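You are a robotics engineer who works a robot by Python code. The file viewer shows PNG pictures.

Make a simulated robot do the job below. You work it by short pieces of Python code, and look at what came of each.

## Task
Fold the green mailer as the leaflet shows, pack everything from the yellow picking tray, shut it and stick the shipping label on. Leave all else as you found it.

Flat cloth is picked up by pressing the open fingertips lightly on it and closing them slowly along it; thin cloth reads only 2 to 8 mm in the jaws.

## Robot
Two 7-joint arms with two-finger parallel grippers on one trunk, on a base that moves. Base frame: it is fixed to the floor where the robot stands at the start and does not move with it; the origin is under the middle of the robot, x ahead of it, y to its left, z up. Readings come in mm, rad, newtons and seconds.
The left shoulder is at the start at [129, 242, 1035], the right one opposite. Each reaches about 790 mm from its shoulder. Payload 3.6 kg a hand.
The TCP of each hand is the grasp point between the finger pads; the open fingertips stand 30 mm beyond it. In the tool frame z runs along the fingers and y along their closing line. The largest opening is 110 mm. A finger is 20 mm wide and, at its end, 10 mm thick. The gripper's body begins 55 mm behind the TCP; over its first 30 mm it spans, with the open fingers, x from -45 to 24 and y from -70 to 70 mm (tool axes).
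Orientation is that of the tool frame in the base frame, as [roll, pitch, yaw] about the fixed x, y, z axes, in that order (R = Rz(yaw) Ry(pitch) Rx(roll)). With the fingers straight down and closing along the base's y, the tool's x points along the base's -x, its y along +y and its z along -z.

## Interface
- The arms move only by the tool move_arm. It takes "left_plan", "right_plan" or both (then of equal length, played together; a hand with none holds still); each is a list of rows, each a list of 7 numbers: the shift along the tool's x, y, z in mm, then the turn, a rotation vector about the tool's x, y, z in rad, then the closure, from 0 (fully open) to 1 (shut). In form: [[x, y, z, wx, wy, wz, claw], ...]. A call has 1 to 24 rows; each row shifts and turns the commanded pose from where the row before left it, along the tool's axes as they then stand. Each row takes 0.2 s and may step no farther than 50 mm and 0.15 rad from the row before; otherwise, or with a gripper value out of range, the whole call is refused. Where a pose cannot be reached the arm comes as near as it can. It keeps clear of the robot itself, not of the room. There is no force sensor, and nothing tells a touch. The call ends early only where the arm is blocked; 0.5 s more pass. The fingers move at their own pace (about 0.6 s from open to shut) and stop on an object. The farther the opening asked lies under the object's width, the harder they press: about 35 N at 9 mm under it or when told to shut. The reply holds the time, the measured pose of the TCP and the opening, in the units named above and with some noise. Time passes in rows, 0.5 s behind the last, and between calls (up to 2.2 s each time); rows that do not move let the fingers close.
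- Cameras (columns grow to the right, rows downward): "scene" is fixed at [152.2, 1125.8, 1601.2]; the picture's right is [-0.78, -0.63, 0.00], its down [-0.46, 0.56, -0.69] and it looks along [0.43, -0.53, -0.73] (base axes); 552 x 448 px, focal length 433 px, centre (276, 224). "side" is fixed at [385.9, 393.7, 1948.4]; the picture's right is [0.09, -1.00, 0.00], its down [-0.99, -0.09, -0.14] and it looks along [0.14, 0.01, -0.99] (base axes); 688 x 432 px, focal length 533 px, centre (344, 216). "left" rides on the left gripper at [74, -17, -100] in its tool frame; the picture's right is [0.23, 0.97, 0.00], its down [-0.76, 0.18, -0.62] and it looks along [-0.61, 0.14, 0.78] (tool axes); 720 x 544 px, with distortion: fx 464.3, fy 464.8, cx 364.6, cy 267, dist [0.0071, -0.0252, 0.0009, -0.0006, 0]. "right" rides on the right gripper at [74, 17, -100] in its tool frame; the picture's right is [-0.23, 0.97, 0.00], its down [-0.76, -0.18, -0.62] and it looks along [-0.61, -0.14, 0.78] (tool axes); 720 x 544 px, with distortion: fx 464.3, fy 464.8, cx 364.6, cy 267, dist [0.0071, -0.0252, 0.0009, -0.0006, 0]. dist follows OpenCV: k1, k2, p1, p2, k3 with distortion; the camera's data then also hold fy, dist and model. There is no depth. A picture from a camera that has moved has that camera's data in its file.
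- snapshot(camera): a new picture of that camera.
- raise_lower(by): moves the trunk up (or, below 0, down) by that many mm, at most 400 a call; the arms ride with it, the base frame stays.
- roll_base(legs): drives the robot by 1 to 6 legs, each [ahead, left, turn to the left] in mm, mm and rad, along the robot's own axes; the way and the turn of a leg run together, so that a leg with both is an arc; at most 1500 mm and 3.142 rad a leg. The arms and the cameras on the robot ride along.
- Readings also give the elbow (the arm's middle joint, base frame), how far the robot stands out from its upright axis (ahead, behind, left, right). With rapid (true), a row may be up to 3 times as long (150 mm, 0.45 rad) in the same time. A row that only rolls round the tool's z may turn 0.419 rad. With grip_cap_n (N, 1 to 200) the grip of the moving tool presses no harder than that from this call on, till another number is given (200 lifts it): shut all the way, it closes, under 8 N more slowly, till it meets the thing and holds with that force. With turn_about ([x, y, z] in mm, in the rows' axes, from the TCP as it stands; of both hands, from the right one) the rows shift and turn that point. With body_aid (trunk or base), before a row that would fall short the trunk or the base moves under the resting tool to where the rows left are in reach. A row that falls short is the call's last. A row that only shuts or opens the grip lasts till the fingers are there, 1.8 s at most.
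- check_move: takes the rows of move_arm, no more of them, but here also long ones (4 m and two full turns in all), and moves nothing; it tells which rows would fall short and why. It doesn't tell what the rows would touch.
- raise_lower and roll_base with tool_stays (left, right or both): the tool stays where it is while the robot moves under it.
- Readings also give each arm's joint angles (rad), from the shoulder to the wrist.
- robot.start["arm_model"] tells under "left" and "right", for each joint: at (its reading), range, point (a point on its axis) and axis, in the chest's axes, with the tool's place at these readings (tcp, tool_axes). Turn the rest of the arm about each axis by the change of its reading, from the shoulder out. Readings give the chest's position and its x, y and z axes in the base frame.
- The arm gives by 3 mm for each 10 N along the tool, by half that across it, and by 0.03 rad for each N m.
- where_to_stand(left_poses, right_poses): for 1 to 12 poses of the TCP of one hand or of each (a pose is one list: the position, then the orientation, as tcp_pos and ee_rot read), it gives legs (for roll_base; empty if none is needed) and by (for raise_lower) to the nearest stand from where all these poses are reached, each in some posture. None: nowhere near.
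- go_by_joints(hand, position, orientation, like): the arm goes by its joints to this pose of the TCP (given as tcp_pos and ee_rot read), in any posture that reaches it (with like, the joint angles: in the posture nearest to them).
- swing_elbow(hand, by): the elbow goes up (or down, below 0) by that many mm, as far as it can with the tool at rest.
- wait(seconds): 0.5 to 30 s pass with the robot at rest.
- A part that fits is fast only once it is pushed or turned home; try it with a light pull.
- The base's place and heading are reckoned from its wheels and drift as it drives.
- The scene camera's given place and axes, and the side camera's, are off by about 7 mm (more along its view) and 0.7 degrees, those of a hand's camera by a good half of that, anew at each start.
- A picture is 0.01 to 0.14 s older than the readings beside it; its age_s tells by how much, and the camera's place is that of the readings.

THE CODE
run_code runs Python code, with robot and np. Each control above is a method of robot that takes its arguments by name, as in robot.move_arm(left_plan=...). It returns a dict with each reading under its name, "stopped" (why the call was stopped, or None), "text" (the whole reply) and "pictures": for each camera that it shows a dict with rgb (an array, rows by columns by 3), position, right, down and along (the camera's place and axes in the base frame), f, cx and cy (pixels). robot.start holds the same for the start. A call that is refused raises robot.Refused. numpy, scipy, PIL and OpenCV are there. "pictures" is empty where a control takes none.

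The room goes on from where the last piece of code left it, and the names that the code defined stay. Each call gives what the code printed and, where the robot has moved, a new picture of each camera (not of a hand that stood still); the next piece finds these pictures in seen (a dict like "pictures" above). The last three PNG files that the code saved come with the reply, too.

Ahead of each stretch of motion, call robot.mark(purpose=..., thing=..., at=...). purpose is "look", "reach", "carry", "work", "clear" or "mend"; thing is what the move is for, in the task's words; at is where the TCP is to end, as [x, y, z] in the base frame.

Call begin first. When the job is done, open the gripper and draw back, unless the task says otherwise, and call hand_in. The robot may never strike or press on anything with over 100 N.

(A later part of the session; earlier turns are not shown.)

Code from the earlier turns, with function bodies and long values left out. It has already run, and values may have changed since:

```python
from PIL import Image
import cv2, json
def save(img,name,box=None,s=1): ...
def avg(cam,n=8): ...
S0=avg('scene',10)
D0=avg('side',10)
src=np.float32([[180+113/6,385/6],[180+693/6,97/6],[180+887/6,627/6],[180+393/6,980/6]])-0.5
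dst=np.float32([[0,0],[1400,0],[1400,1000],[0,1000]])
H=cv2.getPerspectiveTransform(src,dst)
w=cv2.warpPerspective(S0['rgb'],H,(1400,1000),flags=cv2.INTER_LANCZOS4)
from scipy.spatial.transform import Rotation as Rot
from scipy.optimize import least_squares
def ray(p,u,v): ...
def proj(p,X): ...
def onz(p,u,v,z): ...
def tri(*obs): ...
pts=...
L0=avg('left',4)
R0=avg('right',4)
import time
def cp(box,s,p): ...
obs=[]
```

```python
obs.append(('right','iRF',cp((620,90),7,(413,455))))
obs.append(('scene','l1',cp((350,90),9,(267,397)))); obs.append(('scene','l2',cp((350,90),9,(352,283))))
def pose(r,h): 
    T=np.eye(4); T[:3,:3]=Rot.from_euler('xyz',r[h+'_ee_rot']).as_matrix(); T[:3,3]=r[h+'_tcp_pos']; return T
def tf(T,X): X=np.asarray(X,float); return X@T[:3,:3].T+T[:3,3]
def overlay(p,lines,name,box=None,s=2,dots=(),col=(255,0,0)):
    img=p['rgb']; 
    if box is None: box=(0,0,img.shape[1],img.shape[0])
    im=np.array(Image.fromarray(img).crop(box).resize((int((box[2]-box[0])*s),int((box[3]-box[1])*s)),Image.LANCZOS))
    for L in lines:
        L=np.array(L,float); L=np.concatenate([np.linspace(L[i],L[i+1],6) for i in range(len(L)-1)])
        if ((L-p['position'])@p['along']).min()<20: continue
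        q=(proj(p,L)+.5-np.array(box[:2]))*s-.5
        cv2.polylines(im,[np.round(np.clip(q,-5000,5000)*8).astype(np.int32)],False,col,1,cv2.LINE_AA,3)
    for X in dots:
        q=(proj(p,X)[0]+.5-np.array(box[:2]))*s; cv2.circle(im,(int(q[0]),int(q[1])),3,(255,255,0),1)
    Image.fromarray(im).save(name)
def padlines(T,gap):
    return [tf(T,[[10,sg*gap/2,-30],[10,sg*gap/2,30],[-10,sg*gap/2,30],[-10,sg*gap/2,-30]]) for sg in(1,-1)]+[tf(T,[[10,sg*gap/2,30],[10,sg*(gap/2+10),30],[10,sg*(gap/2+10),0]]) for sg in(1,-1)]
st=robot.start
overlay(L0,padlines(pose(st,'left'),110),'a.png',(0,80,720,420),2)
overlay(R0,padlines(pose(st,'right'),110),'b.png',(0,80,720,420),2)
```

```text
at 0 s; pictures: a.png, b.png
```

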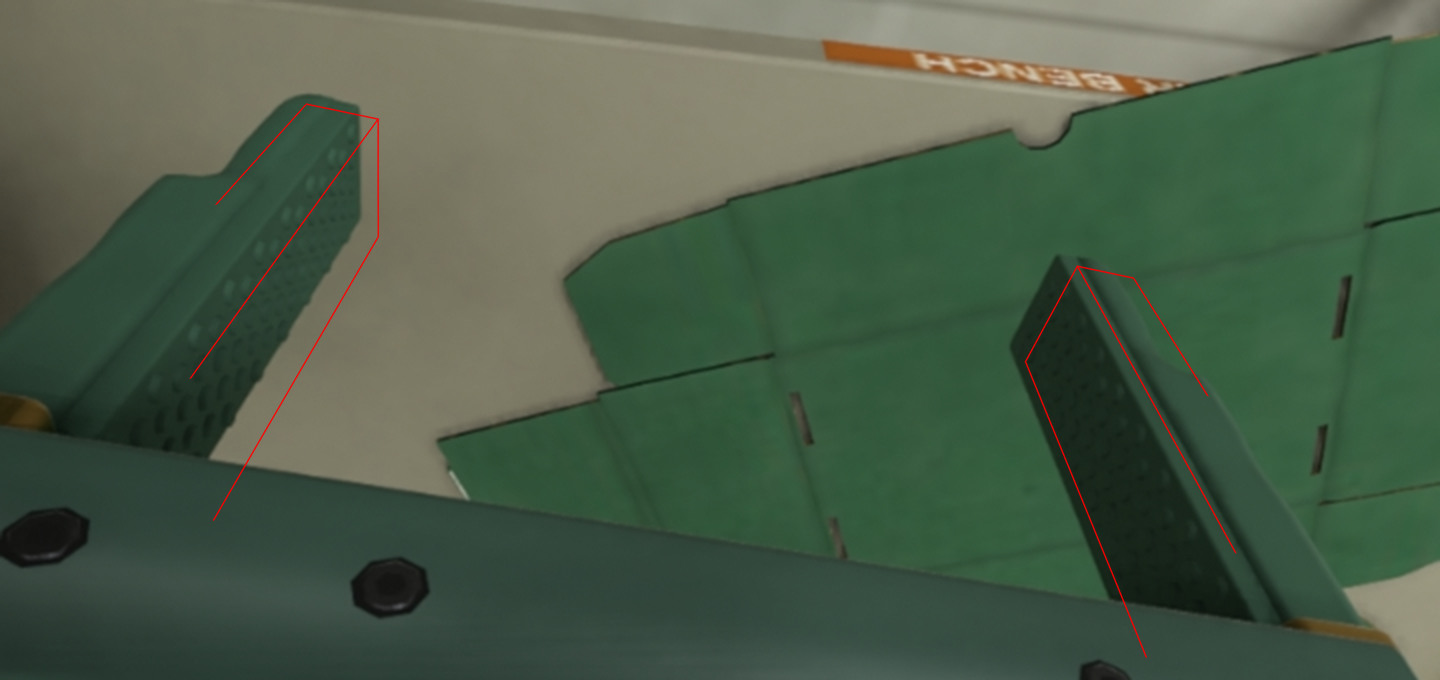

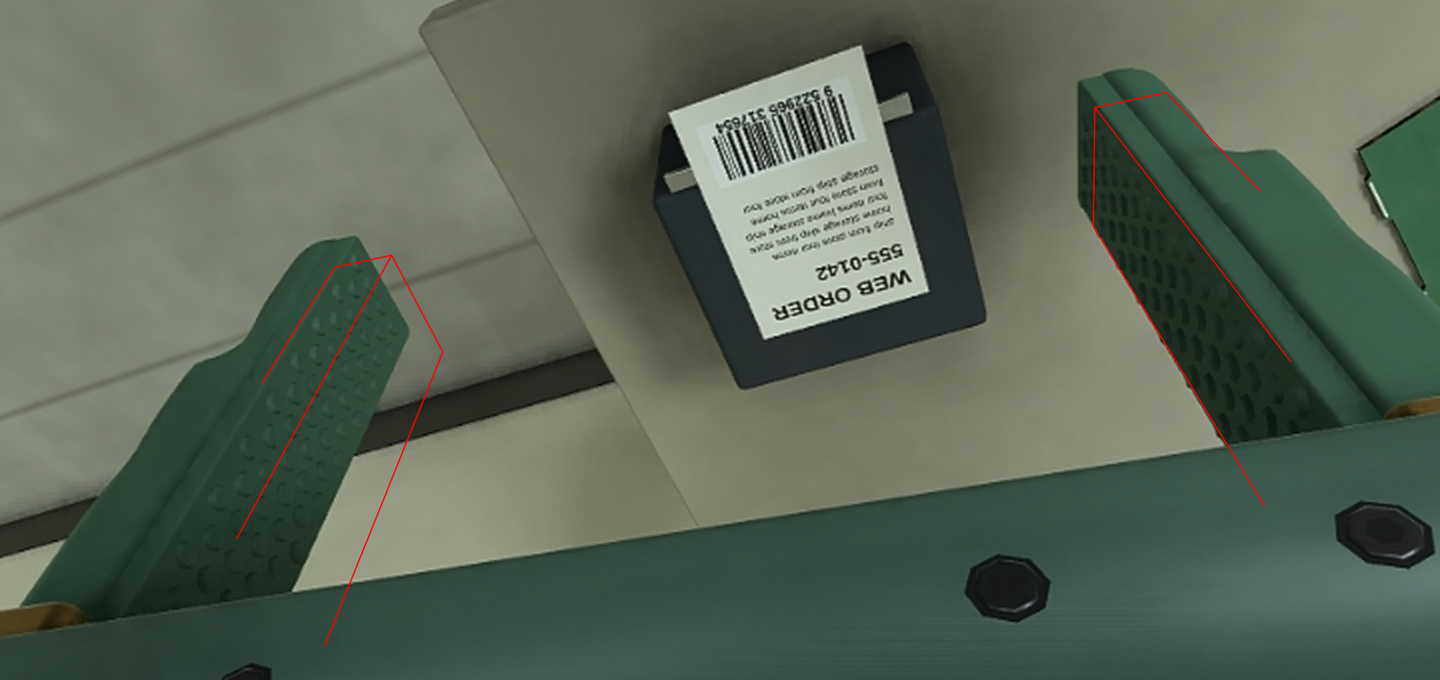

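```python
def corr(p,c):
    q=dict(p); A=np.stack([p['right'],p['down'],p['along']],1); U,_,Vt=np.linalg.svd(A); A=U@Vt
    q['position']=np.array(p['position'])+A@c[:3]; A=A@Rot.from_rotvec(c[3:]).as_matrix()
    q['right'],q['down'],q['along']=A.T; return q
raw={'side':D0,'scene':S0,'left':L0,'right':R0}; cams=list(raw)
TL,TR=pose(st,'left'),pose(st,'right')
known=[]
for X,uv in [([10,-55,30],(360,106)),([-10,-55,30],(361,219)),([10,55,30],(1059,255)),([-10,55,30],(1009,346))]: known.append(('left',tf(TL,X),cp((0,80),2,uv),1.5))
for X,uv in [([10,-55,30],(358,236)),([-10,-55,30],(410,333)),([10,55,30],(1079,80)),([-10,55,30],(1078,200))]: known.append(('right',tf(TR,X),cp((0,80),2,uv),1.5))
for X,uv in [([-10,63,29],(452,1025)),([10,63,29],(532,1058))]: known.append(('scene',tf(TL,X),cp((350,90),9,uv),.8))
for X,uv in [([-10,-55,30],(410,545)),([10,-55,30],(468,560))]: known.append(('scene',tf(TR,X),cp((420,0),8,uv),.8))
names=sorted({k for c,k,uv in obs})
X0=np.array([tri(*[(raw[c],*uv) for c,kk,uv in obs if kk==k])[0] for k in names])
def res(x):
    C={c:corr(raw[c],x[6*i:6*i+6]) for i,c in enumerate(cams)}; z=x[24]; X=dict(zip(names,x[25:].reshape(-1,3))); r=[]
    for c,k,uv in obs: r+=list((proj(C[c],X[k])[0]-uv)/.5)
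    for c,Xk,uv,s in known: r+=list((proj(C[c],Xk)[0]-uv)/s)
    for i,c in enumerate(cams):
        f=c in('side','scene'); r+=list(x[6*i:6*i+3]/(np.array([4,4,8]) if f else np.array([3,3,4])))+list(x[6*i+3:6*i+6]/np.radians(.45 if f else .27))
    for k in names:
        if k in pts: r.append((X[k][2]-z)/(1. if k[0]=='b' else 2))
    return np.array(r)
s=least_squares(res,np.r_[np.zeros(24),802,X0.ravel()],x_scale='jac')
CC={c:s.x[6*i:6*i+6] for i,c in enumerate(cams)}
for c in cams: print(c,CC[c][:3],np.degrees(CC[c][3:]).round(2).tolist())
print('z',s.x[24],'cost',s.cost,len(s.fun), 'sd z',np.sqrt(np.linalg.inv(s.jac.T@s.jac)[24,24]))
XP=dict(zip(names,s.x[25:].reshape(-1,3)))
for k in names: print(k,XP[k])
def fix(p,c): return corr(p,CC[c])
ctr=np.mean([XP[k] for k in('bBL','bBR','bFL','bFR')],0)
vv=XP['iLB']+XP['iLF']-XP['iRB']-XP['iRF']; yaw=np.arctan2(-vv[0],vv[1]); print(ctr,np.degrees(yaw))
def mkB(c,yaw):
    T=np.eye(4); T[:3,:3]=Rot.from_euler('z',yaw).as_matrix(); T[:3,3]=c; return T
B=mkB([ctr[0],ctr[1],s.x[24]],yaw)
for k in pts: print(k,tf(np.linalg.inv(B),XP[k]))
def rectify(p,T,u0,u1,v0,v1,s=2,w=0,name=None,grid=50):
    U,V=np.meshgrid(u1-np.arange(int((u1-u0)*s))/s, v1-np.arange(int((v1-v0)*s))/s,indexing='ij')
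    q=proj(p,tf(T,np.stack([U.ravel(),V.ravel(),np.full(U.size,w)],1))).astype(np.float32)
    im=cv2.remap(p['rgb'],q[:,0].reshape(U.shape),q[:,1].reshape(U.shape),cv2.INTER_CUBIC)
    if grid:
        for u in range(int(np.ceil(u0/grid))*grid,int(u1),grid):
            for v in range(int(np.ceil(v0/grid))*grid,int(v1),grid):
                cv2.drawMarker(im,(int((v1-v)*s),int((u1-u)*s)),(255,0,0),cv2.MARKER_CROSS,5,1)
            cv2.putText(im,str(u),(2,int((u1-u)*s)),0,.4,(255,255,0))
        for v in range(int(np.ceil(v0/grid))*grid,int(v1),grid): cv2.putText(im,str(v),(int((v1-v)*s),12),0,.4,(255,255,0))
    if name: Image.fromarray(im).save(name)
    return im
rectify(fix(D0,'side'),B,-200,420,-320,320,2,0,'a.png');
rectify(fix(L0,'left'),B,-180,120,-320,240,2.5,0,'b.png');
rectify(fix(D0,'side'),mkB([0,0,s.x[24]],0),200,1100,-150,1250,1,0,'c.png',100);
```

```text
side [1.9 2.5 3.7] [-0.02, 0.38, 0.16]
scene [-2.1 -3.  -3.9] [0.12, 0.32, 0.52]
left [ 3.   2.8 -0.7] [0.16, -0.05, -0.17]
right [3.3 2.3 3.8] [-0.25, 0.22, 0.12]
z 803.8698799724456 cost 15.574101383802963 152 sd z 1.5759983930362924
bBL [532.8 773.9 804.3]
bBR [649.9 559.1 804.1]
bFL [388.3 695.2 804. ]
bFR [506.  480.1 804. ]
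fL [683.8 928.1 804. ]
fR [861.5 603.6 803.7]
fwL [320.1 656.8 802.7]
fwR [437.1 442.7 803.4]
iLB [445.9 918.4 803.6]
iLF [314.2 846.8 803.6]
iRB [725.2 407.9 803.8]
iRF [593.  336.9 803.7]
l1 [576.6 121.6 876. ]
l2 [585.5  46.4 876.3]
l3 [472.1  32.5 876.2]
l4 [463.6 108.  875.6]
lidL [745.9 880.7 803.3]
lidR [855.6 681.6 803.3]
[519.2 627.1 804.1] 28.6732786871877
bBL [ 82.3 122.3   0.4]
bBR [  82.  -122.3    0.2]
bFR [ -82.1 -122.6    0.1]
bFL [-82.2 122.6   0.1]
iLB [ 75.4 290.8  -0.2]
iLF [-74.5 291.1  -0.3]
iRB [  75.5 -291.1   -0. ]
iRF [ -74.5 -290.    -0.1]
fL [288.8 185.1   0.1]
fR [ 289.  -184.9   -0.1]
fwL [-160.4  121.6   -1.2]
fwR [-160.5 -122.3   -0.5]
lidL [320.6 113.7  -0.6]
lidR [ 321.2 -113.5   -0.5]
at 0 s; pictures: a.png, b.png, c.png
```

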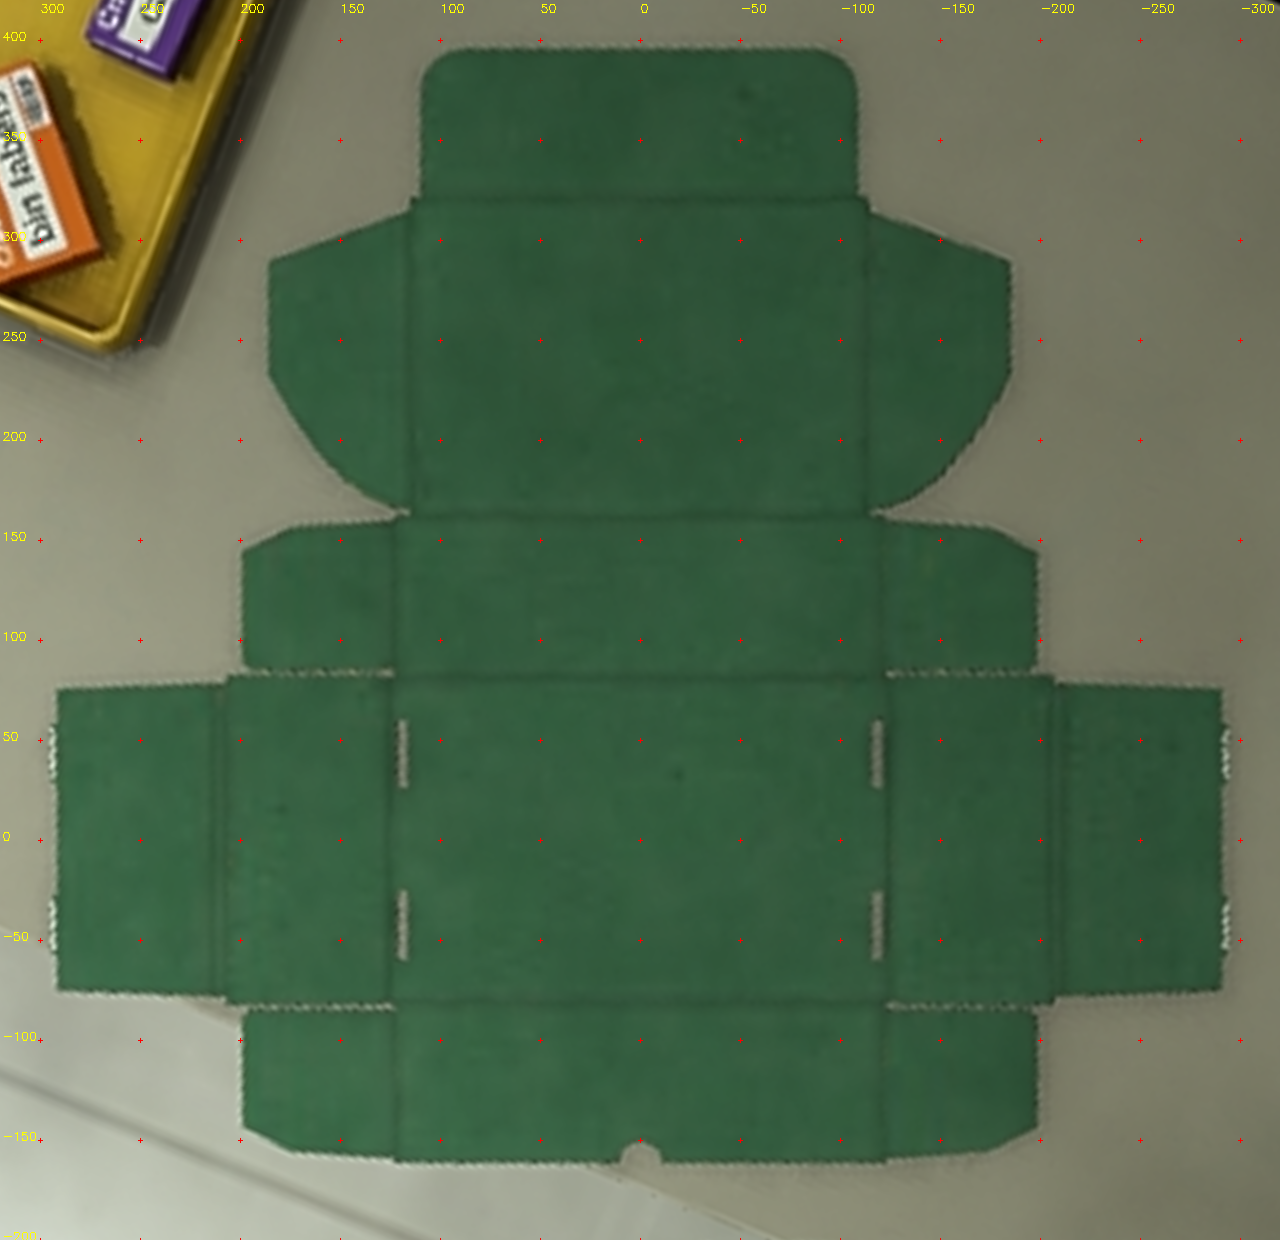

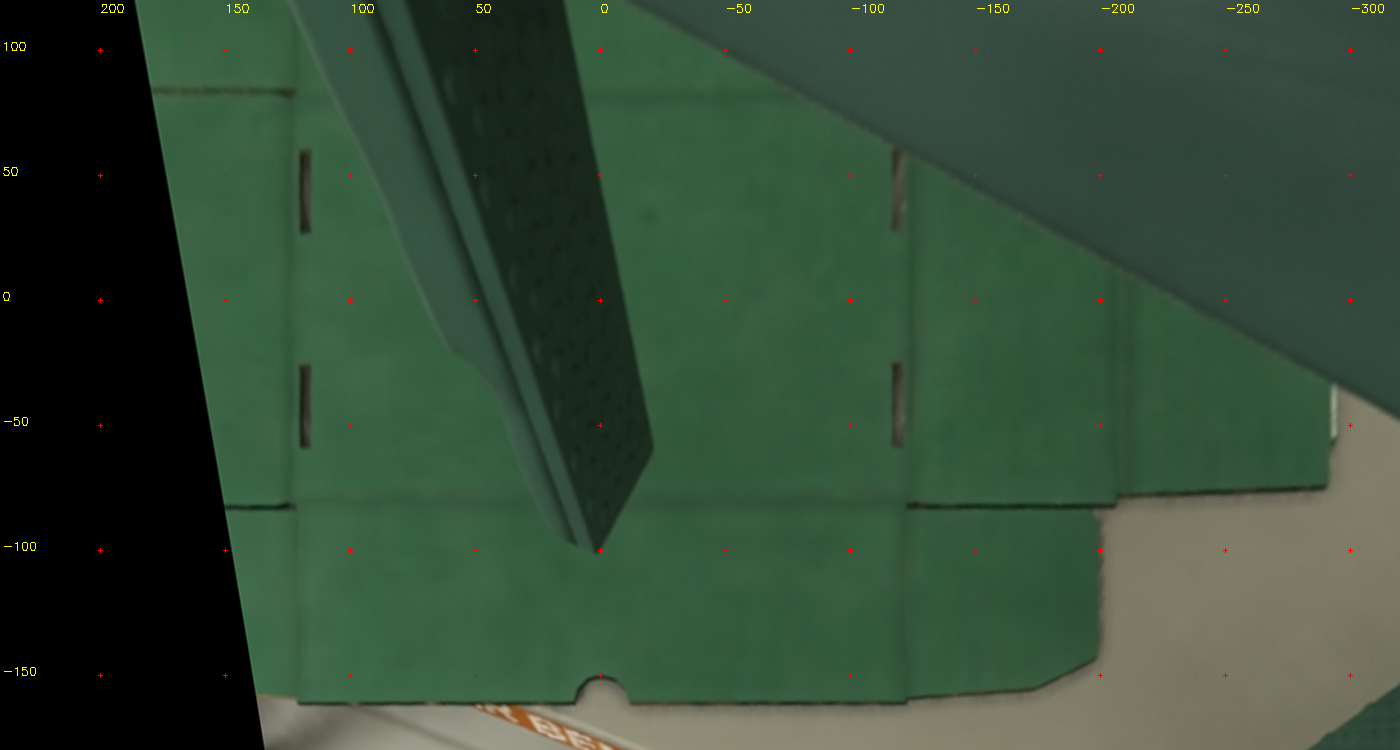

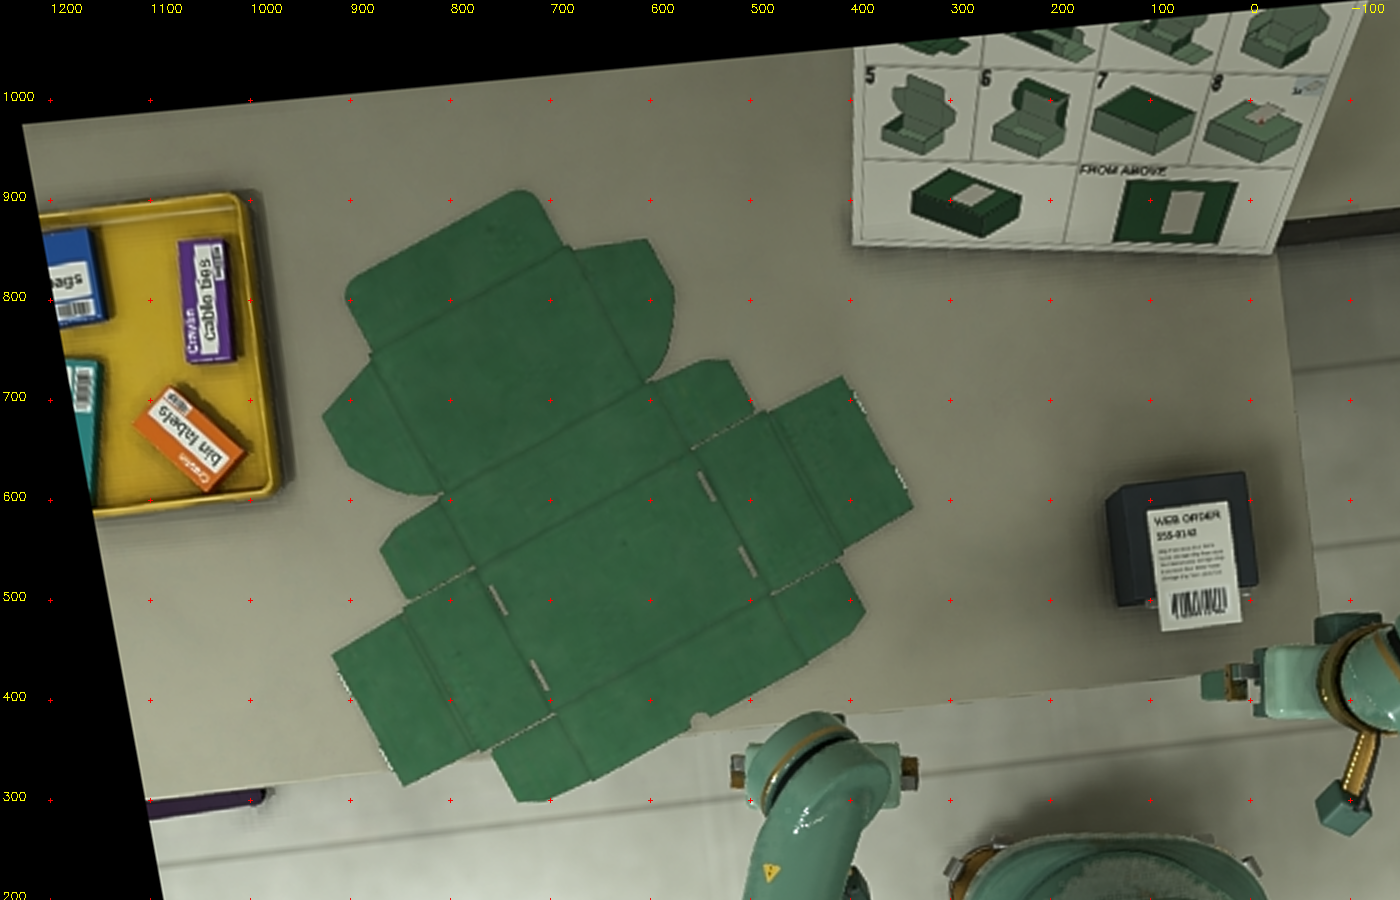

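```python
rad=np.radians; inv=np.linalg.inv
def Tr(x=0,y=0,z=0): T=np.eye(4); T[:3,3]=[x,y,z]; return T
def Ra(ax,deg,p=(0,0,0)):
    ax=np.array(ax,float); ax/=np.linalg.norm(ax); T=np.eye(4); T[:3,:3]=Rot.from_rotvec(ax*rad(deg)).as_matrix(); p=np.array(p,float); T[:3,3]=p-T[:3,:3]@p; return T
X_,Y_,Z_=(1,0,0),(0,1,0),(0,0,1)
# mailer model (flat coordinates u back, v left; w=0 is the inner face)
def mir(P,s): return [(u,s*v) for u,v in P]
PAN={'base':(None,None,[(80.5,123.5),(80.5,-123.5),(-80.5,-123.5),(-80.5,123.5)]),
'F':('base',((0,1,0),(-80.5,0,0)),[(-80.5,122),(-161,122),(-161,10),(-151,0),(-161,-10),(-161,-122),(-80.5,-122)]),
'K':('base',((0,-1,0),(80.5,0,0)),[(80.5,122),(162,122),(162,-122),(80.5,-122)]),
'lid':('K',((0,-1,0),(162,0,0)),[(162,114),(320.5,114),(320.5,-114),(162,-114)]),
'tuck':('lid',((0,-1,0),(320.5,0,0)),[(320.5,109),(376,109),(390,103),(396,89),(396,-89),(390,-103),(376,-109),(320.5,-109)])}
for n,s in(('L',1),('R',-1)):
    PAN['eF'+n]=('F',((s,0,0),(0,s*122,0)),mir([(-85,122),(-85,198),(-143,198),(-155.5,173),(-159,122)],s))
    PAN['eK'+n]=('K',((s,0,0),(0,s*122,0)),mir([(85,122),(85,198),(144,198),(156,173),(160,122)],s))
    PAN['o'+n]=('base',((s,0,0),(0,s*123.5,0)),mir([(82.5,123.5),(82.5,206),(-82.5,206),(-82.5,123.5)],s))
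    PAN['t'+n]=('o'+n,((s,0,0),(0,s*206,0)),mir([(77.5,206),(77.5,212.5),(-77.5,212.5),(-77.5,206)],s))
    PAN['i'+n]=('t'+n,((s,0,0),(0,s*212.5,0)),mir([(77.5,212.5),(75,291),(57,291),(56,294),(30,294),(29,291),(-29,291),(-30,294),(-56,294),(-57,291),(-75,291),(-77.5,212.5)],s))
    PAN['d'+n]=('lid',((s,0,0),(0,s*114,0)),mir([(314,114),(289,185),(233,185),(205,168),(183,149),(171,132),(166,114)],s))
def frames(A):
    Fr={}
    for k,(par,h,P) in PAN.items(): Fr[k]=np.eye(4) if par is None else Fr[par]@Ra(h[0],A.get(k,0),h[1])
    return Fr
def boxlines(Bx,A,only=None):
    Fr=frames(A); out=[tf(Bx@Fr[k],[(u,v,0) for u,v in P+P[:1]]) for k,(a,b,P) in PAN.items() if only is None or k in only]
    if only is None or 'base' in only:
        for su in(1,-1):
            for sv in(1,-1): out.append(tf(Bx,[(su*u,sv*v,0) for u,v in[(26,116),(60,116),(60,120.5),(26,120.5),(26,116)]]))
    return out
def tool(tip,z,y=None,x=None,d=30):
    z=np.array(z,float); z/=np.linalg.norm(z)
    if y is not None: y=np.array(y,float); y-=z*(y@z); y/=np.linalg.norm(y); x=np.cross(y,z)
    else: x=np.array(x,float); x-=z*(x@z); x/=np.linalg.norm(x); y=np.cross(z,x)
    T=np.eye(4); T[:3,:3]=np.stack([x,y,z],1); T[:3,3]=np.array(tip,float)-d*z; return T
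AM=st['arm_model']
def fk(h,q,pts=False):
    m=AM[h]; T=np.eye(4); P=[];Ax=[]
    for i in range(7):
        P.append(tf(T,m['point'][i])); Ax.append(T[:3,:3]@np.array(m['axis'][i]))
        T=T@Ra(m['axis'][i],np.degrees(q[i]-m['at'][i]),m['point'][i])
    T0=np.eye(4); T0[:3,:3]=np.array(m['tool_axes']).T; T0[:3,3]=m['tcp']
    return (T@T0,np.array(P),np.array(Ax)) if pts else T@T0
def chest(r):
    T=np.eye(4); T[:3,:3]=np.array(r['chest axes']).T; T[:3,3]=r['chest position']; return T
def ik(h,Tc,q0,it=60):
    q=np.array(q0,float); rg=np.array(AM[h]['range']); mid=rg.mean(1); hw=(rg[:,1]-rg[:,0])/2
    for k in range(it):
        T,P,Ax=fk(h,q,True); e=np.r_[(Tc[:3,3]-T[:3,3])/200,Rot.from_matrix(Tc[:3,:3]@T[:3,:3].T).as_rotvec()]
        J=np.r_[np.cross(Ax,T[:3,3]-P).T/200,Ax.T]; Ji=J.T@inv(J@J.T+1e-3*np.eye(6))
        g=-((q-mid)/hw)**7*.15*(k<it//2)
        dq=Ji@e+(np.eye(7)-Ji@J)@g; dq*=min(1,.3/(np.abs(dq).max()+1e-9)); q=np.clip(q+dq,rg[:,0]+.02,rg[:,1]-.02)
        if np.abs(e).max()<2e-3 and np.abs(dq).max()<5e-3: break
    return q,np.abs(e).max()
def interp(T0,T1,t):
    T=np.eye(4); w=Rot.from_matrix(T0[:3,:3].T@T1[:3,:3]).as_rotvec(); T[:3,:3]=T0[:3,:3]@Rot.from_rotvec(w*t).as_matrix(); T[:3,3]=T0[:3,3]*(1-t)+T1[:3,3]*t; return T
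def dist(T0,T1): return np.linalg.norm(T0[:3,3]-T1[:3,3]),np.linalg.norm(Rot.from_matrix(T0[:3,:3].T@T1[:3,:3]).as_rotvec())
def track(h,Ch,Ts,q0):
    q=np.array(q0); Tp=Ch@fk(h,q)
    for T in Ts:
        d,a=dist(Tp,T); n=int(max(d/50,a/.2))+1; em=0
        for i in range(n): q,e=ik(h,inv(Ch)@interp(Tp,T,(i+1)/n),q,20); em=max(em,e)
        Tp=T; _,P,_=fk(h,q,True); print(np.round(q,2).tolist(),round(em,3),'elb',tf(Ch,P[3]).round(),'wr',tf(Ch,P[5]).round())
    return q
B0=B.copy()
Rob=mkB([-40,720,0],rad(6.15)); Ch=Rob@chest(st)
g=tool((-136,107,1),(1,0,0),x=(0,-1,0))
print('right'); 
qr=track('right',Ch,[B0@g@Tr(z=-50),B0@g]+[B0@Ra(Y_,a,(-80.5,0,0))@g for a in(45,90,125,90)],st['right_joint angles'])
g2=tool((-136,107,1),(1,0,0),x=(0,1,0))
print('right cam left'); 
qr=track('right',Ch,[B0@g2@Tr(z=-50),B0@g2]+[B0@Ra(Y_,a,(-80.5,0,0))@g2 for a in(45,90,125,90)],st['right_joint angles'])
for sx in(1,-1):
    print('left',sx)
    e=tool((122,160,0),(-.5,-.866,0),x=(sx,0,0)); RL=Ra(X_,13,(0,-123,0))
    track('left',Ch,[B0@RL@e@Tr(z=-60),B0@RL@e]+[B0@Ra((0,-1,0),a,(80.5,0,0))@e for a in(45,90,125,90)],st['left_joint angles'])
overlay(fix(S0,'scene'),boxlines(B0,{}),'a.png',(100,170,380,410),4)
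```

```text
right
[1.77, -0.38, -2.55, 2.49, -2.84, 2.84, -1.76] 1.077 elb [379. 655. 980.] wr [124. 652. 844.]
[1.94, -0.38, -2.55, 2.49, -2.84, 2.81, -1.82] 1.015 elb [ 384.  656. 1029.] wr [156. 655. 852.]
[2.95, 0.04, -2.55, 2.49, -2.84, 1.18, -2.12] 1.003 elb [ 287.  517. 1297.] wr [ 316.  640. 1037.]
[2.5, 0.42, -2.07, 2.13, -1.54, 1.32, -2.98] 0.967 elb [ 374.  419. 1195.] wr [ 398.  683. 1079.]
[2.15, 0.15, -1.99, 1.39, -1.57, 2.16, -2.98] 1.673 elb [ 421.  506. 1106.] wr [ 538.  759. 1028.]
[2.45, 0.44, -2.02, 2.13, -1.6, 1.38, -2.98] 1.516 elb [ 380.  413. 1182.] wr [ 398.  683. 1079.]
right cam left
[1.77, -0.38, -2.55, 2.49, -2.84, 2.84, 1.38] 1.383 elb [379. 655. 980.] wr [123. 651. 844.]
[1.94, -0.38, -2.55, 2.49, -2.84, 2.81, 1.33] 1.015 elb [ 384.  656. 1029.] wr [156. 655. 852.]
[2.95, 0.04, -2.55, 2.49, -2.84, 1.18, 1.02] 1.003 elb [ 287.  516. 1297.] wr [ 316.  639. 1037.]
[2.38, 0.47, -1.95, 2.13, -1.67, 1.46, -0.86] 0.35 elb [ 387.  407. 1166.] wr [ 398.  683. 1079.]
[2.17, 0.15, -2.01, 1.4, -1.54, 2.12, -1.61] 0.0 elb [ 419.  507. 1111.] wr [ 537.  759. 1029.]
[2.23, 0.51, -1.78, 2.13, -1.83, 1.65, -0.9] 0.0 elb [ 399.  397. 1127.] wr [ 398.  683. 1079.]
left 1
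[-1.13, 2.55, -0.99, 1.68, 2.84, -2.55, 0.14] 2.596 elb [ 286. 1196. 1051.] wr [ 148. 1382.  877.]
[-1.13, 2.55, -0.88, 1.69, 2.84, -2.52, 0.31] 2.867 elb [ 288. 1194. 1048.] wr [ 164. 1363.  848.]
[-1.13, 2.55, -1.0, 1.67, 2.84, -2.55, -0.49] 2.895 elb [ 286. 1196. 1051.] wr [ 149. 1384.  878.]
[-1.13, 2.55, -0.97, 1.74, 2.84, -2.56, -1.43] 2.919 elb [ 286. 1195. 1050.] wr [ 139. 1366.  869.]
[-1.13, 2.55, -0.83, 1.76, 2.84, -2.57, -2.22] 2.961 elb [ 288. 1193. 1047.] wr [ 157. 1342.  836.]
[-1.13, 2.55, -0.91, 1.73, 2.84, -2.55, -1.63] 2.959 elb [ 287. 1195. 1049.] wr [ 150. 1362.  856.]
left -1
[-1.13, 2.35, 1.63, 1.36, 2.84, -1.27, 0.43] 0.717 elb [ 278. 1202. 1068.] wr [ 545. 1101. 1118.]
[-1.13, 2.43, 1.59, 1.43, 2.84, -1.08, 0.36] 0.745 elb [ 297. 1182. 1069.] wr [ 546. 1039. 1102.]
[-1.13, 2.38, 1.36, 1.61, 2.84, -0.75, -0.51] 0.697 elb [ 287. 1194. 1061.] wr [ 520. 1026. 1028.]
[-0.87, 2.48, 0.8, 2.03, 2.15, 0.09, -0.54] 0.331 elb [ 291. 1176. 1115.] wr [422. 973. 955.]
[-0.92, 2.55, 0.76, 2.28, 2.64, 0.82, -1.95] 0.05 elb [ 307. 1161. 1105.] wr [346. 935. 928.]
[-0.89, 2.47, 0.82, 2.03, 2.29, 0.08, -0.67] 0.024 elb [ 290. 1179. 1111.] wr [422. 973. 955.]
at 0 s; pictures: a.png
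```

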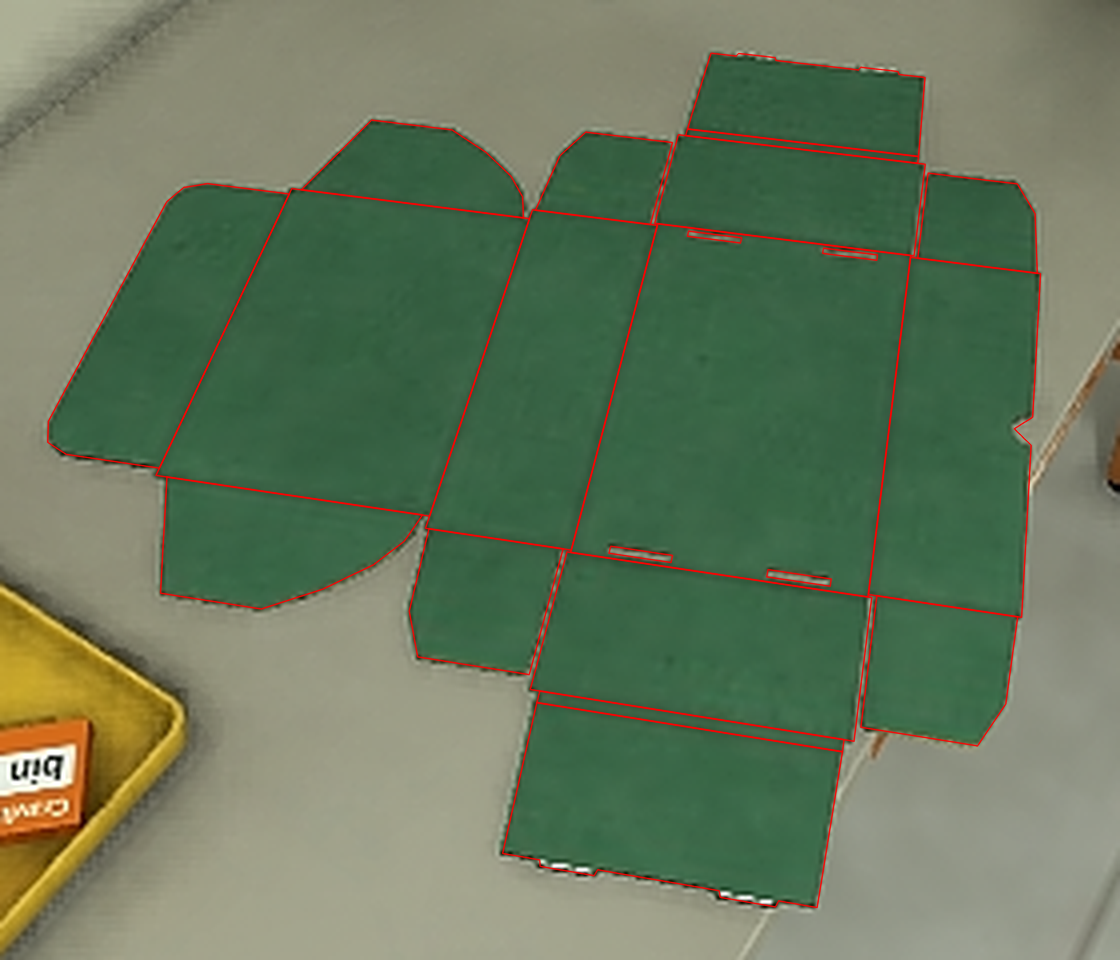

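```python
def fkb(h,Q):
    m=AM[h]; N=len(Q); R=np.tile(np.eye(3),(N,1,1)); t=np.zeros((N,3)); P=np.zeros((N,7,3)); Ax=P.copy()
    for i in range(7):
        p=np.array(m['point'][i]); a=np.array(m['axis'][i]); a=a/np.linalg.norm(a)
        P[:,i]=R@p+t; Ax[:,i]=R@a
        K=np.array([[0,-a[2],a[1]],[a[2],0,-a[0]],[-a[1],a[0],0]]); d=(Q[:,i]-m['at'][i])[:,None,None]
        Ri=np.eye(3)+np.sin(d)*K+(1-np.cos(d))*(K@K); t=t+np.einsum('nij,nj->ni',R,p-Ri@p); R=R@Ri
    return R@np.array(m['tool_axes']).T, R@np.array(m['tcp'])+t, P, Ax
def ikb(h,Tc,Q,it=30,step=.3,gain=.1):
    Q=np.array(Q,float); rg=np.array(AM[h]['range']); mid=rg.mean(1); hw=(rg[:,1]-rg[:,0])/2
    for k in range(it):
        R,t,P,Ax=fkb(h,Q); e=np.c_[(Tc[:3,3]-t)/200,Rot.from_matrix(Tc[:3,:3]@R.transpose(0,2,1)).as_rotvec()]
        J=np.concatenate([np.cross(Ax,t[:,None]-P)/200,Ax],2).transpose(0,2,1); n=(Q-mid)/hw
        W=np.ones_like(Q)
        for rep in range(2):
            Jw=J*W[:,None,:]; Ji=Jw.transpose(0,2,1)@inv(Jw@Jw.transpose(0,2,1)+1e-3*np.eye(6))
            g=-n**9*gain*(k<it-3)*W
            dq=np.einsum('nij,nj->ni',Ji,e-np.einsum('nij,nj->ni',Jw,g))+g
            W=np.where(((Q<=rg[:,0]+.021)&(dq<0))|((Q>=rg[:,1]-.021)&(dq>0)),0,W)
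        dq*=np.minimum(1,step/(np.abs(dq).max(1,keepdims=True)+1e-9)); Q=np.clip(Q+dq,rg[:,0]+.02,rg[:,1]-.02)
    return Q,np.abs(e).max(1),P
def margin(h,Q):
    rg=np.array(AM[h]['range']); return np.minimum(Q-rg[:,0],rg[:,1]-Q).min(-1)
def postures(h,Ch,Ts,N=200,top=5,seeds=None,show=True):
    rg=np.array(AM[h]['range']); rs=np.random.RandomState(0)
    Q=rs.uniform(rg[:,0],rg[:,1],(N,7)) if seeds is None else np.atleast_2d(np.array(seeds,float))
    Q,e,P=ikb(h,inv(Ch)@Ts[0],Q,60); 
    if (e<.01).sum()==0: print('first pose unreachable',e.min()); return []
    Q=Q[e<.01]; P=P[e<.01]; H=[Q]; E=[tf(Ch,P[:,3])]; mg=margin(h,Q); em=np.zeros(len(Q)); jump=np.zeros(len(Q)); side=P[:,3,1]*(1 if h=='left' else -1); zmin=E[0][:,2]
    for T0,T1 in zip(Ts,Ts[1:]):
        d,a=dist(T0,T1); n=int(max(d/30,a/.12))+1
        for i in range(n):
            Qn,e,P=ikb(h,inv(Ch)@interp(T0,T1,(i+1)/n),Q,8,.2); jump=np.maximum(jump,np.abs(Qn-Q).max(1)); Q=Qn
            em=np.maximum(em,e); mg=np.minimum(mg,margin(h,Q)); side=np.minimum(side,P[:,3,1]*(1 if h=='left' else -1))
        H.append(Q); E.append(tf(Ch,P[:,3]))
    H=np.array(H);E=np.array(E); sc=np.minimum(mg,.4)-5*em-.3*jump-np.maximum(0,220-side)/200; out=[]
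    for i in np.argsort(-sc):
        if all(np.abs(H[0,i]-o[0]).max()>.8 for o in out):
            out.append(H[:,i])
            if show: print(' mg %.2f err %.3f jump %.2f'%(mg[i],em[i],jump[i]),H[0,i].round(2).tolist(),'->',H[-1,i].round(2).tolist(),'elb',E[0,i].round(),E[-1,i].round())
            if len(out)>=top: break
    return out
t0=time.time()
for nm,gg in(('camright',g),('camleft',g2)):
    print('right',nm); postures('right',Ch,[B0@gg@Tr(z=-50),B0@gg]+[B0@Ra(Y_,a,(-80.5,0,0))@gg for a in(30,60,90,125,90)])
for sx in(1,-1):
    print('left',sx)
    e=tool((122,160,0),(-.5,-.866,0),x=(sx,0,0)); RL=Ra(X_,13,(0,-123,0))
    postures('left',Ch,[B0@RL@e@Tr(z=-60),B0@RL@e]+[B0@Ra((0,-1,0),a,(80.5,0,0))@e for a in(45,90,125,90)])
print(time.time()-t0)
```

```text
right camright
first pose unreachable 0.03590154840218432
right camleft
first pose unreachable 0.035840698845423444
left 1
 mg 0.05 err 0.000 jump 0.19 [1.89, 0.67, -2.0, 1.22, -0.27, 1.36, -0.61] -> [2.21, 0.71, -2.26, 2.03, 0.03, -0.05, -1.52] elb [ 305. 1175. 1027.] [ 287. 1186. 1099.]
 mg 0.02 err 0.016 jump 0.11 [1.08, 0.27, -0.18, 1.22, -2.11, 2.1, -0.24] -> [0.98, 0.6, -0.7, 2.03, -2.26, 1.19, -0.56] elb [ 286. 1076.  839.] [ 229. 1156.  840.]
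 mg 0.02 err 0.016 jump 0.43 [1.3, 0.6, -0.88, 1.22, -1.26, 1.58, -0.18] -> [0.98, 0.6, -0.7, 2.03, -2.26, 1.19, -0.56] elb [ 281. 1158.  903.] [ 229. 1155.  840.]
 mg 0.02 err 0.047 jump 0.16 [-1.11, 2.55, 0.86, 1.22, -0.03, 1.4, -0.78] -> [-0.93, 2.44, 0.89, 2.03, 0.02, -0.05, -1.51] elb [ 316. 1160. 1058.] [ 287. 1186. 1099.]
 mg 0.02 err 0.283 jump 0.40 [1.07, 0.14, 0.02, 1.22, 2.43, -2.33, -1.78] -> [0.73, -0.38, 0.14, 2.03, 1.63, -2.56, -2.98] elb [ 292. 1043.  832.] [219. 879. 781.]
left -1
 mg 0.24 err 0.000 jump 0.10 [1.14, 0.42, -0.44, 1.22, 2.58, -1.86, 1.03] -> [0.75, 0.22, -0.3, 2.03, 1.55, -1.73, 0.08] elb [ 281. 1115.  858.] [ 213. 1050.  770.]
 mg 0.13 err 0.000 jump 0.15 [1.94, 0.65, -2.08, 1.22, -0.2, 1.37, 2.48] -> [2.2, 0.71, -2.25, 2.03, 0.12, -0.05, 1.53] elb [ 308. 1172. 1036.] [ 287. 1186. 1098.]
 mg 0.05 err 0.000 jump 0.37 [1.47, 0.68, -1.21, 1.22, -0.95, 1.45, 2.88] -> [2.21, 0.71, -2.25, 2.03, 0.05, -0.05, 1.6] elb [ 285. 1175.  940.] [ 287. 1186. 1099.]
 mg 0.02 err 0.015 jump 0.15 [1.07, 0.19, -0.06, 1.22, -2.3, 2.24, 2.84] -> [0.91, 0.53, -0.6, 2.03, -2.34, 1.31, 2.5] elb [ 289. 1057.  834.] [ 224. 1136.  820.]
 mg 0.02 err 0.047 jump 0.16 [-1.1, 2.55, 0.85, 1.22, -0.03, 1.4, 2.36] -> [-0.93, 2.44, 0.89, 2.03, 0.03, -0.05, 1.62] elb [ 316. 1160. 1058.] [ 287. 1186. 1099.]
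3.3660717010498047
at 0 s; pictures: none, as the robot has not moved
```

```python
def p6(T): return [float(x) for x in np.r_[T[:3,3],Rot.from_matrix(T[:3,:3]).as_euler('xyz')]]
for (rx,ry,hd,dz) in [(-90,720,6,0),(-60,720,6,80),(-40,680,15,100)]:
    Ch=mkB([rx,ry,dz],rad(hd))@chest(st); print('=====',rx,ry,hd,dz)
    for nm,gg in(('camright',g),('camleft',g2)):
        print('right',nm); postures('right',Ch,[B0@gg@Tr(z=-45),B0@gg]+[B0@Ra(Y_,a,(-80.5,0,0))@gg for a in(30,60,90,125,90)],top=2)
    for sx in(1,-1):
        print('left',sx)
        e=tool((122,160,0),(-.5,-.866,0),x=(sx,0,0))
        postures('left',Ch,[B0@RL@e@Tr(z=-60),B0@RL@e]+[B0@Ra((0,-1,0),a,(80.5,0,0))@e for a in(45,90,125,90)],top=2)
r=robot.where_to_stand(right_poses=[p6(T) for T in [B0@g@Tr(z=-45)]+[B0@Ra(Y_,a,(-80.5,0,0))@g for a in(0,45,90,125)]],left_poses=[p6(B0@RL@e),p6(B0@Ra((0,-1,0),90,(80.5,0,0))@e)])
print(r['text'])
save(D0['rgb'],'a.png',(0,280,120,340),8)
```

```text
===== -90 720 6 0
right camright
first pose unreachable 0.019712084976329366
right camleft
first pose unreachable 0.019641761329403862
left 1
 mg 0.10 err 0.000 jump 0.11 [1.31, 0.28, -0.41, 0.83, -1.93, 2.02, -0.39] -> [1.13, 0.58, -0.81, 1.82, -2.13, 1.11, -0.63] elb [ 275. 1078.  895.] [ 210. 1148.  863.]
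 mg 0.05 err 0.000 jump 0.19 [1.84, 0.48, -1.97, 0.83, -0.34, 1.6, -0.67] -> [2.15, 0.64, -2.2, 1.82, -0.23, 0.1, -1.32] elb [ 289. 1125. 1011.] [ 255. 1168. 1090.]
left -1
 mg 0.40 err 0.000 jump 0.10 [1.29, 0.22, -0.24, 0.83, 2.46, -2.13, 1.04] -> [0.85, 0.13, -0.26, 1.82, 1.54, -1.74, -0.03] elb [ 277. 1063.  888.] [ 194. 1028.  785.]
 mg 0.16 err 0.000 jump 0.14 [1.98, 0.39, -2.4, 0.83, 0.03, 1.67, 2.28] -> [2.17, 0.63, -2.22, 1.82, -0.08, 0.1, 1.67] elb [ 299. 1106. 1042.] [ 256. 1166. 1093.]
===== -60 720 6 80
right camright
 mg 0.02 err 0.184 jump 0.43 [0.91, 0.85, -2.18, 2.25, -0.88, -1.85, 0.9] -> [1.85, 0.52, -1.66, 2.06, 2.06, -1.8, 0.14] elb [230. 289. 921.] [ 392.  395. 1105.]
 mg 0.02 err 0.185 jump 0.44 [-0.66, -0.01, -0.11, 2.25, -1.06, 0.49, -0.91] -> [1.75, 0.52, -1.55, 2.06, 2.08, -1.94, 0.2] elb [-146.  475.  916.] [ 389.  394. 1078.]
right camleft
 mg 0.02 err 0.184 jump 0.41 [0.9, 0.85, -2.16, 2.24, -0.89, -1.84, -2.25] -> [1.43, 0.47, -1.2, 2.06, 2.19, -2.41, -2.72] elb [228. 288. 921.] [372. 406. 999.]
 mg 0.02 err 0.184 jump 0.45 [-0.21, 0.8, -0.86, 2.25, -1.61, -0.86, -2.54] -> [1.43, 0.47, -1.2, 2.06, 2.19, -2.41, -2.72] elb [ 17. 276. 905.] [372. 406. 999.]
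left 1
 mg 0.18 err 0.000 jump 0.17 [1.7, 0.51, -1.99, 0.9, -0.31, 1.52, -0.79] -> [1.89, 0.69, -2.12, 1.84, -0.21, -0.02, -1.49] elb [ 307. 1133. 1053.] [ 282. 1179. 1103.]
 mg 0.05 err 0.000 jump 0.10 [1.11, 0.23, -0.24, 0.9, -2.13, 2.08, -0.52] -> [0.83, 0.51, -0.67, 1.84, -2.25, 1.1, -0.79] elb [ 274. 1065.  923.] [ 188. 1128.  883.]
left -1
 mg 0.40 err 0.000 jump 0.11 [1.12, 0.26, -0.31, 0.9, 2.46, -2.04, 0.86] -> [0.63, 0.13, -0.24, 1.84, 1.45, -1.6, -0.25] elb [ 274. 1072.  926.] [ 165. 1022.  830.]
 mg 0.23 err 0.000 jump 0.15 [1.72, 0.51, -2.03, 0.9, -0.28, 1.52, 2.34] -> [1.89, 0.69, -2.12, 1.84, -0.15, -0.02, 1.59] elb [ 309. 1132. 1056.] [ 282. 1179. 1103.]
===== -40 680 15 100
right camright
 mg 0.02 err 0.169 jump 0.49 [0.78, 0.73, -2.19, 2.16, -0.72, -2.2, 1.04] -> [1.75, 0.62, -1.63, 2.2, 1.99, -1.84, 0.36] elb [290. 321. 907.] [ 448.  398. 1098.]
 mg 0.02 err 0.169 jump 0.50 [0.05, 0.84, -1.33, 2.16, -1.35, -1.44, 0.71] -> [1.65, 0.62, -1.53, 2.2, 2.01, -1.96, 0.4] elb [153. 262. 912.] [ 444.  397. 1076.]
right camleft
 mg 0.02 err 0.169 jump 0.47 [0.73, 0.76, -2.13, 2.16, -0.78, -2.14, -2.14] -> [1.4, 0.58, -1.26, 2.2, 2.1, -2.3, -2.6] elb [281. 314. 907.] [ 427.  402. 1016.]
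 mg 0.02 err 0.169 jump 0.56 [-0.42, 0.63, -0.76, 2.16, -1.8, -0.94, -2.43] -> [1.4, 0.58, -1.25, 2.2, 2.1, -2.31, -2.6] elb [ 38. 277. 925.] [ 426.  402. 1015.]
left 1
 mg 0.23 err 0.000 jump 0.12 [1.32, 0.09, -0.43, 0.44, -2.13, 2.15, -0.83] -> [0.9, 0.43, -0.78, 1.71, -2.14, 1.1, -0.96] elb [ 288. 1036.  993.] [ 167. 1101.  903.]
 mg 0.22 err 0.000 jump 0.18 [1.61, 0.19, -2.04, 0.44, -0.43, 1.87, -0.95] -> [1.79, 0.57, -2.03, 1.71, -0.5, 0.13, -1.37] elb [ 301. 1058. 1040.] [ 251. 1160. 1096.]
left -1
 mg 0.40 err 0.000 jump 0.12 [1.31, 0.07, -0.32, 0.45, 2.43, -2.19, 0.7] -> [0.68, 0.1, -0.35, 1.71, 1.5, -1.57, -0.38] elb [ 288. 1033.  991.] [ 152. 1004.  855.]
 mg 0.25 err 0.000 jump 0.17 [1.61, 0.2, -2.0, 0.45, -0.47, 1.87, 2.21] -> [1.79, 0.57, -2.04, 1.71, -0.46, 0.13, 1.73] elb [ 300. 1059. 1039.] [ 251. 1160. 1097.]
legs: [[150.0, 825.0, 0.0], [0.0, 0.0, -0.262]]
by: 200.0
at 0 s; pictures: scene, side, a.png
```

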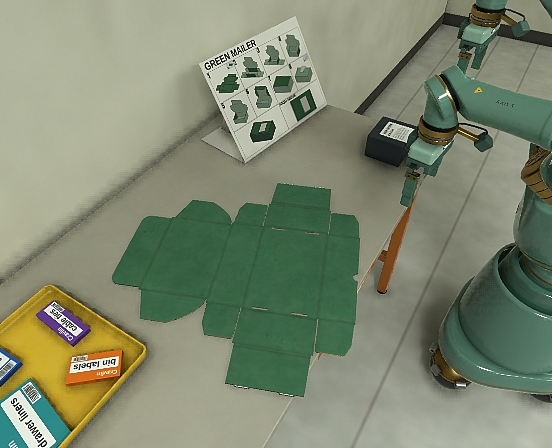

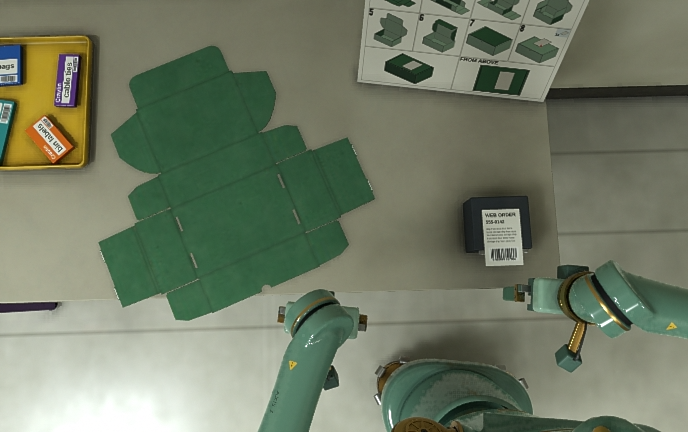

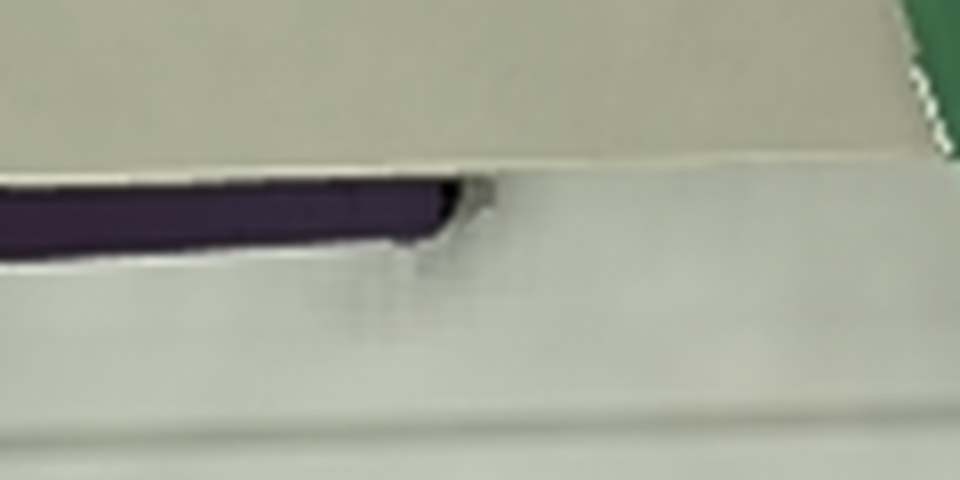

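```python
def show(r):
    print('t',r['time_s'],'stopped',r['stopped'])
    for h in('left','right'): print(h,r[h+'_tcp_pos'],r[h+'_ee_rot'],'gap',r[h+'_finger_gap'],'q',r[h+'_joint angles'],'elb',r[h+'_elbow'])
    print('robot',r['robot x, y, heading'],'chest',r['chest position'],'pitch %.1f'%np.degrees(np.arcsin(-r['chest axes'][0][2])),r['stands out'])
robot.mark(purpose='reach',thing='green mailer',at=[345,655,805])
cur=robot.raise_lower(by=160); show(cur); print(cur['text'][-400:])
```

```text
t 2.5 stopped None
left [342.1, 419.2, 1189.6] [-3.14, 0.001, -3.141] gap 110.0 q [0.316, 2.41, -0.145, 2.007, 2.845, -1.587, 0.661] elb [55.9, 451.5, 1425.1]
right [406.8, 69.1, 1274.6] [3.138, 0.002, 3.142] gap 109.8 q [2.461, -0.058, -1.693, 1.194, -1.529, 2.1, -2.602] elb [295.7, -195.7, 1408.4]
robot [0.7, 0.9, 0.002] chest [50.2, 0.9, 1200.2] pitch 7.9 [463.0, 280.0, 524.0, 298.0]
 0.002, 3.142]
right_finger_gap: 109.8
right_joint angles: [2.461, -0.058, -1.693, 1.194, -1.529, 2.1, -2.602]
right_elbow: [295.7, -195.7, 1408.4]
trunk travel left (down, up): [-314.0, 449.0]
robot x, y, heading: [0.7, 0.9, 0.002]
stands out: [463.0, 280.0, 524.0, 298.0]
chest position: [50.2, 0.9, 1200.2]
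chest axes: [[0.9906, -0.0001, -0.1369], [0.0001, 1.0, -0.0002], [0.1369, 0.0002, 0.9906]]
at 2 s; pictures: scene, right, left, side
```

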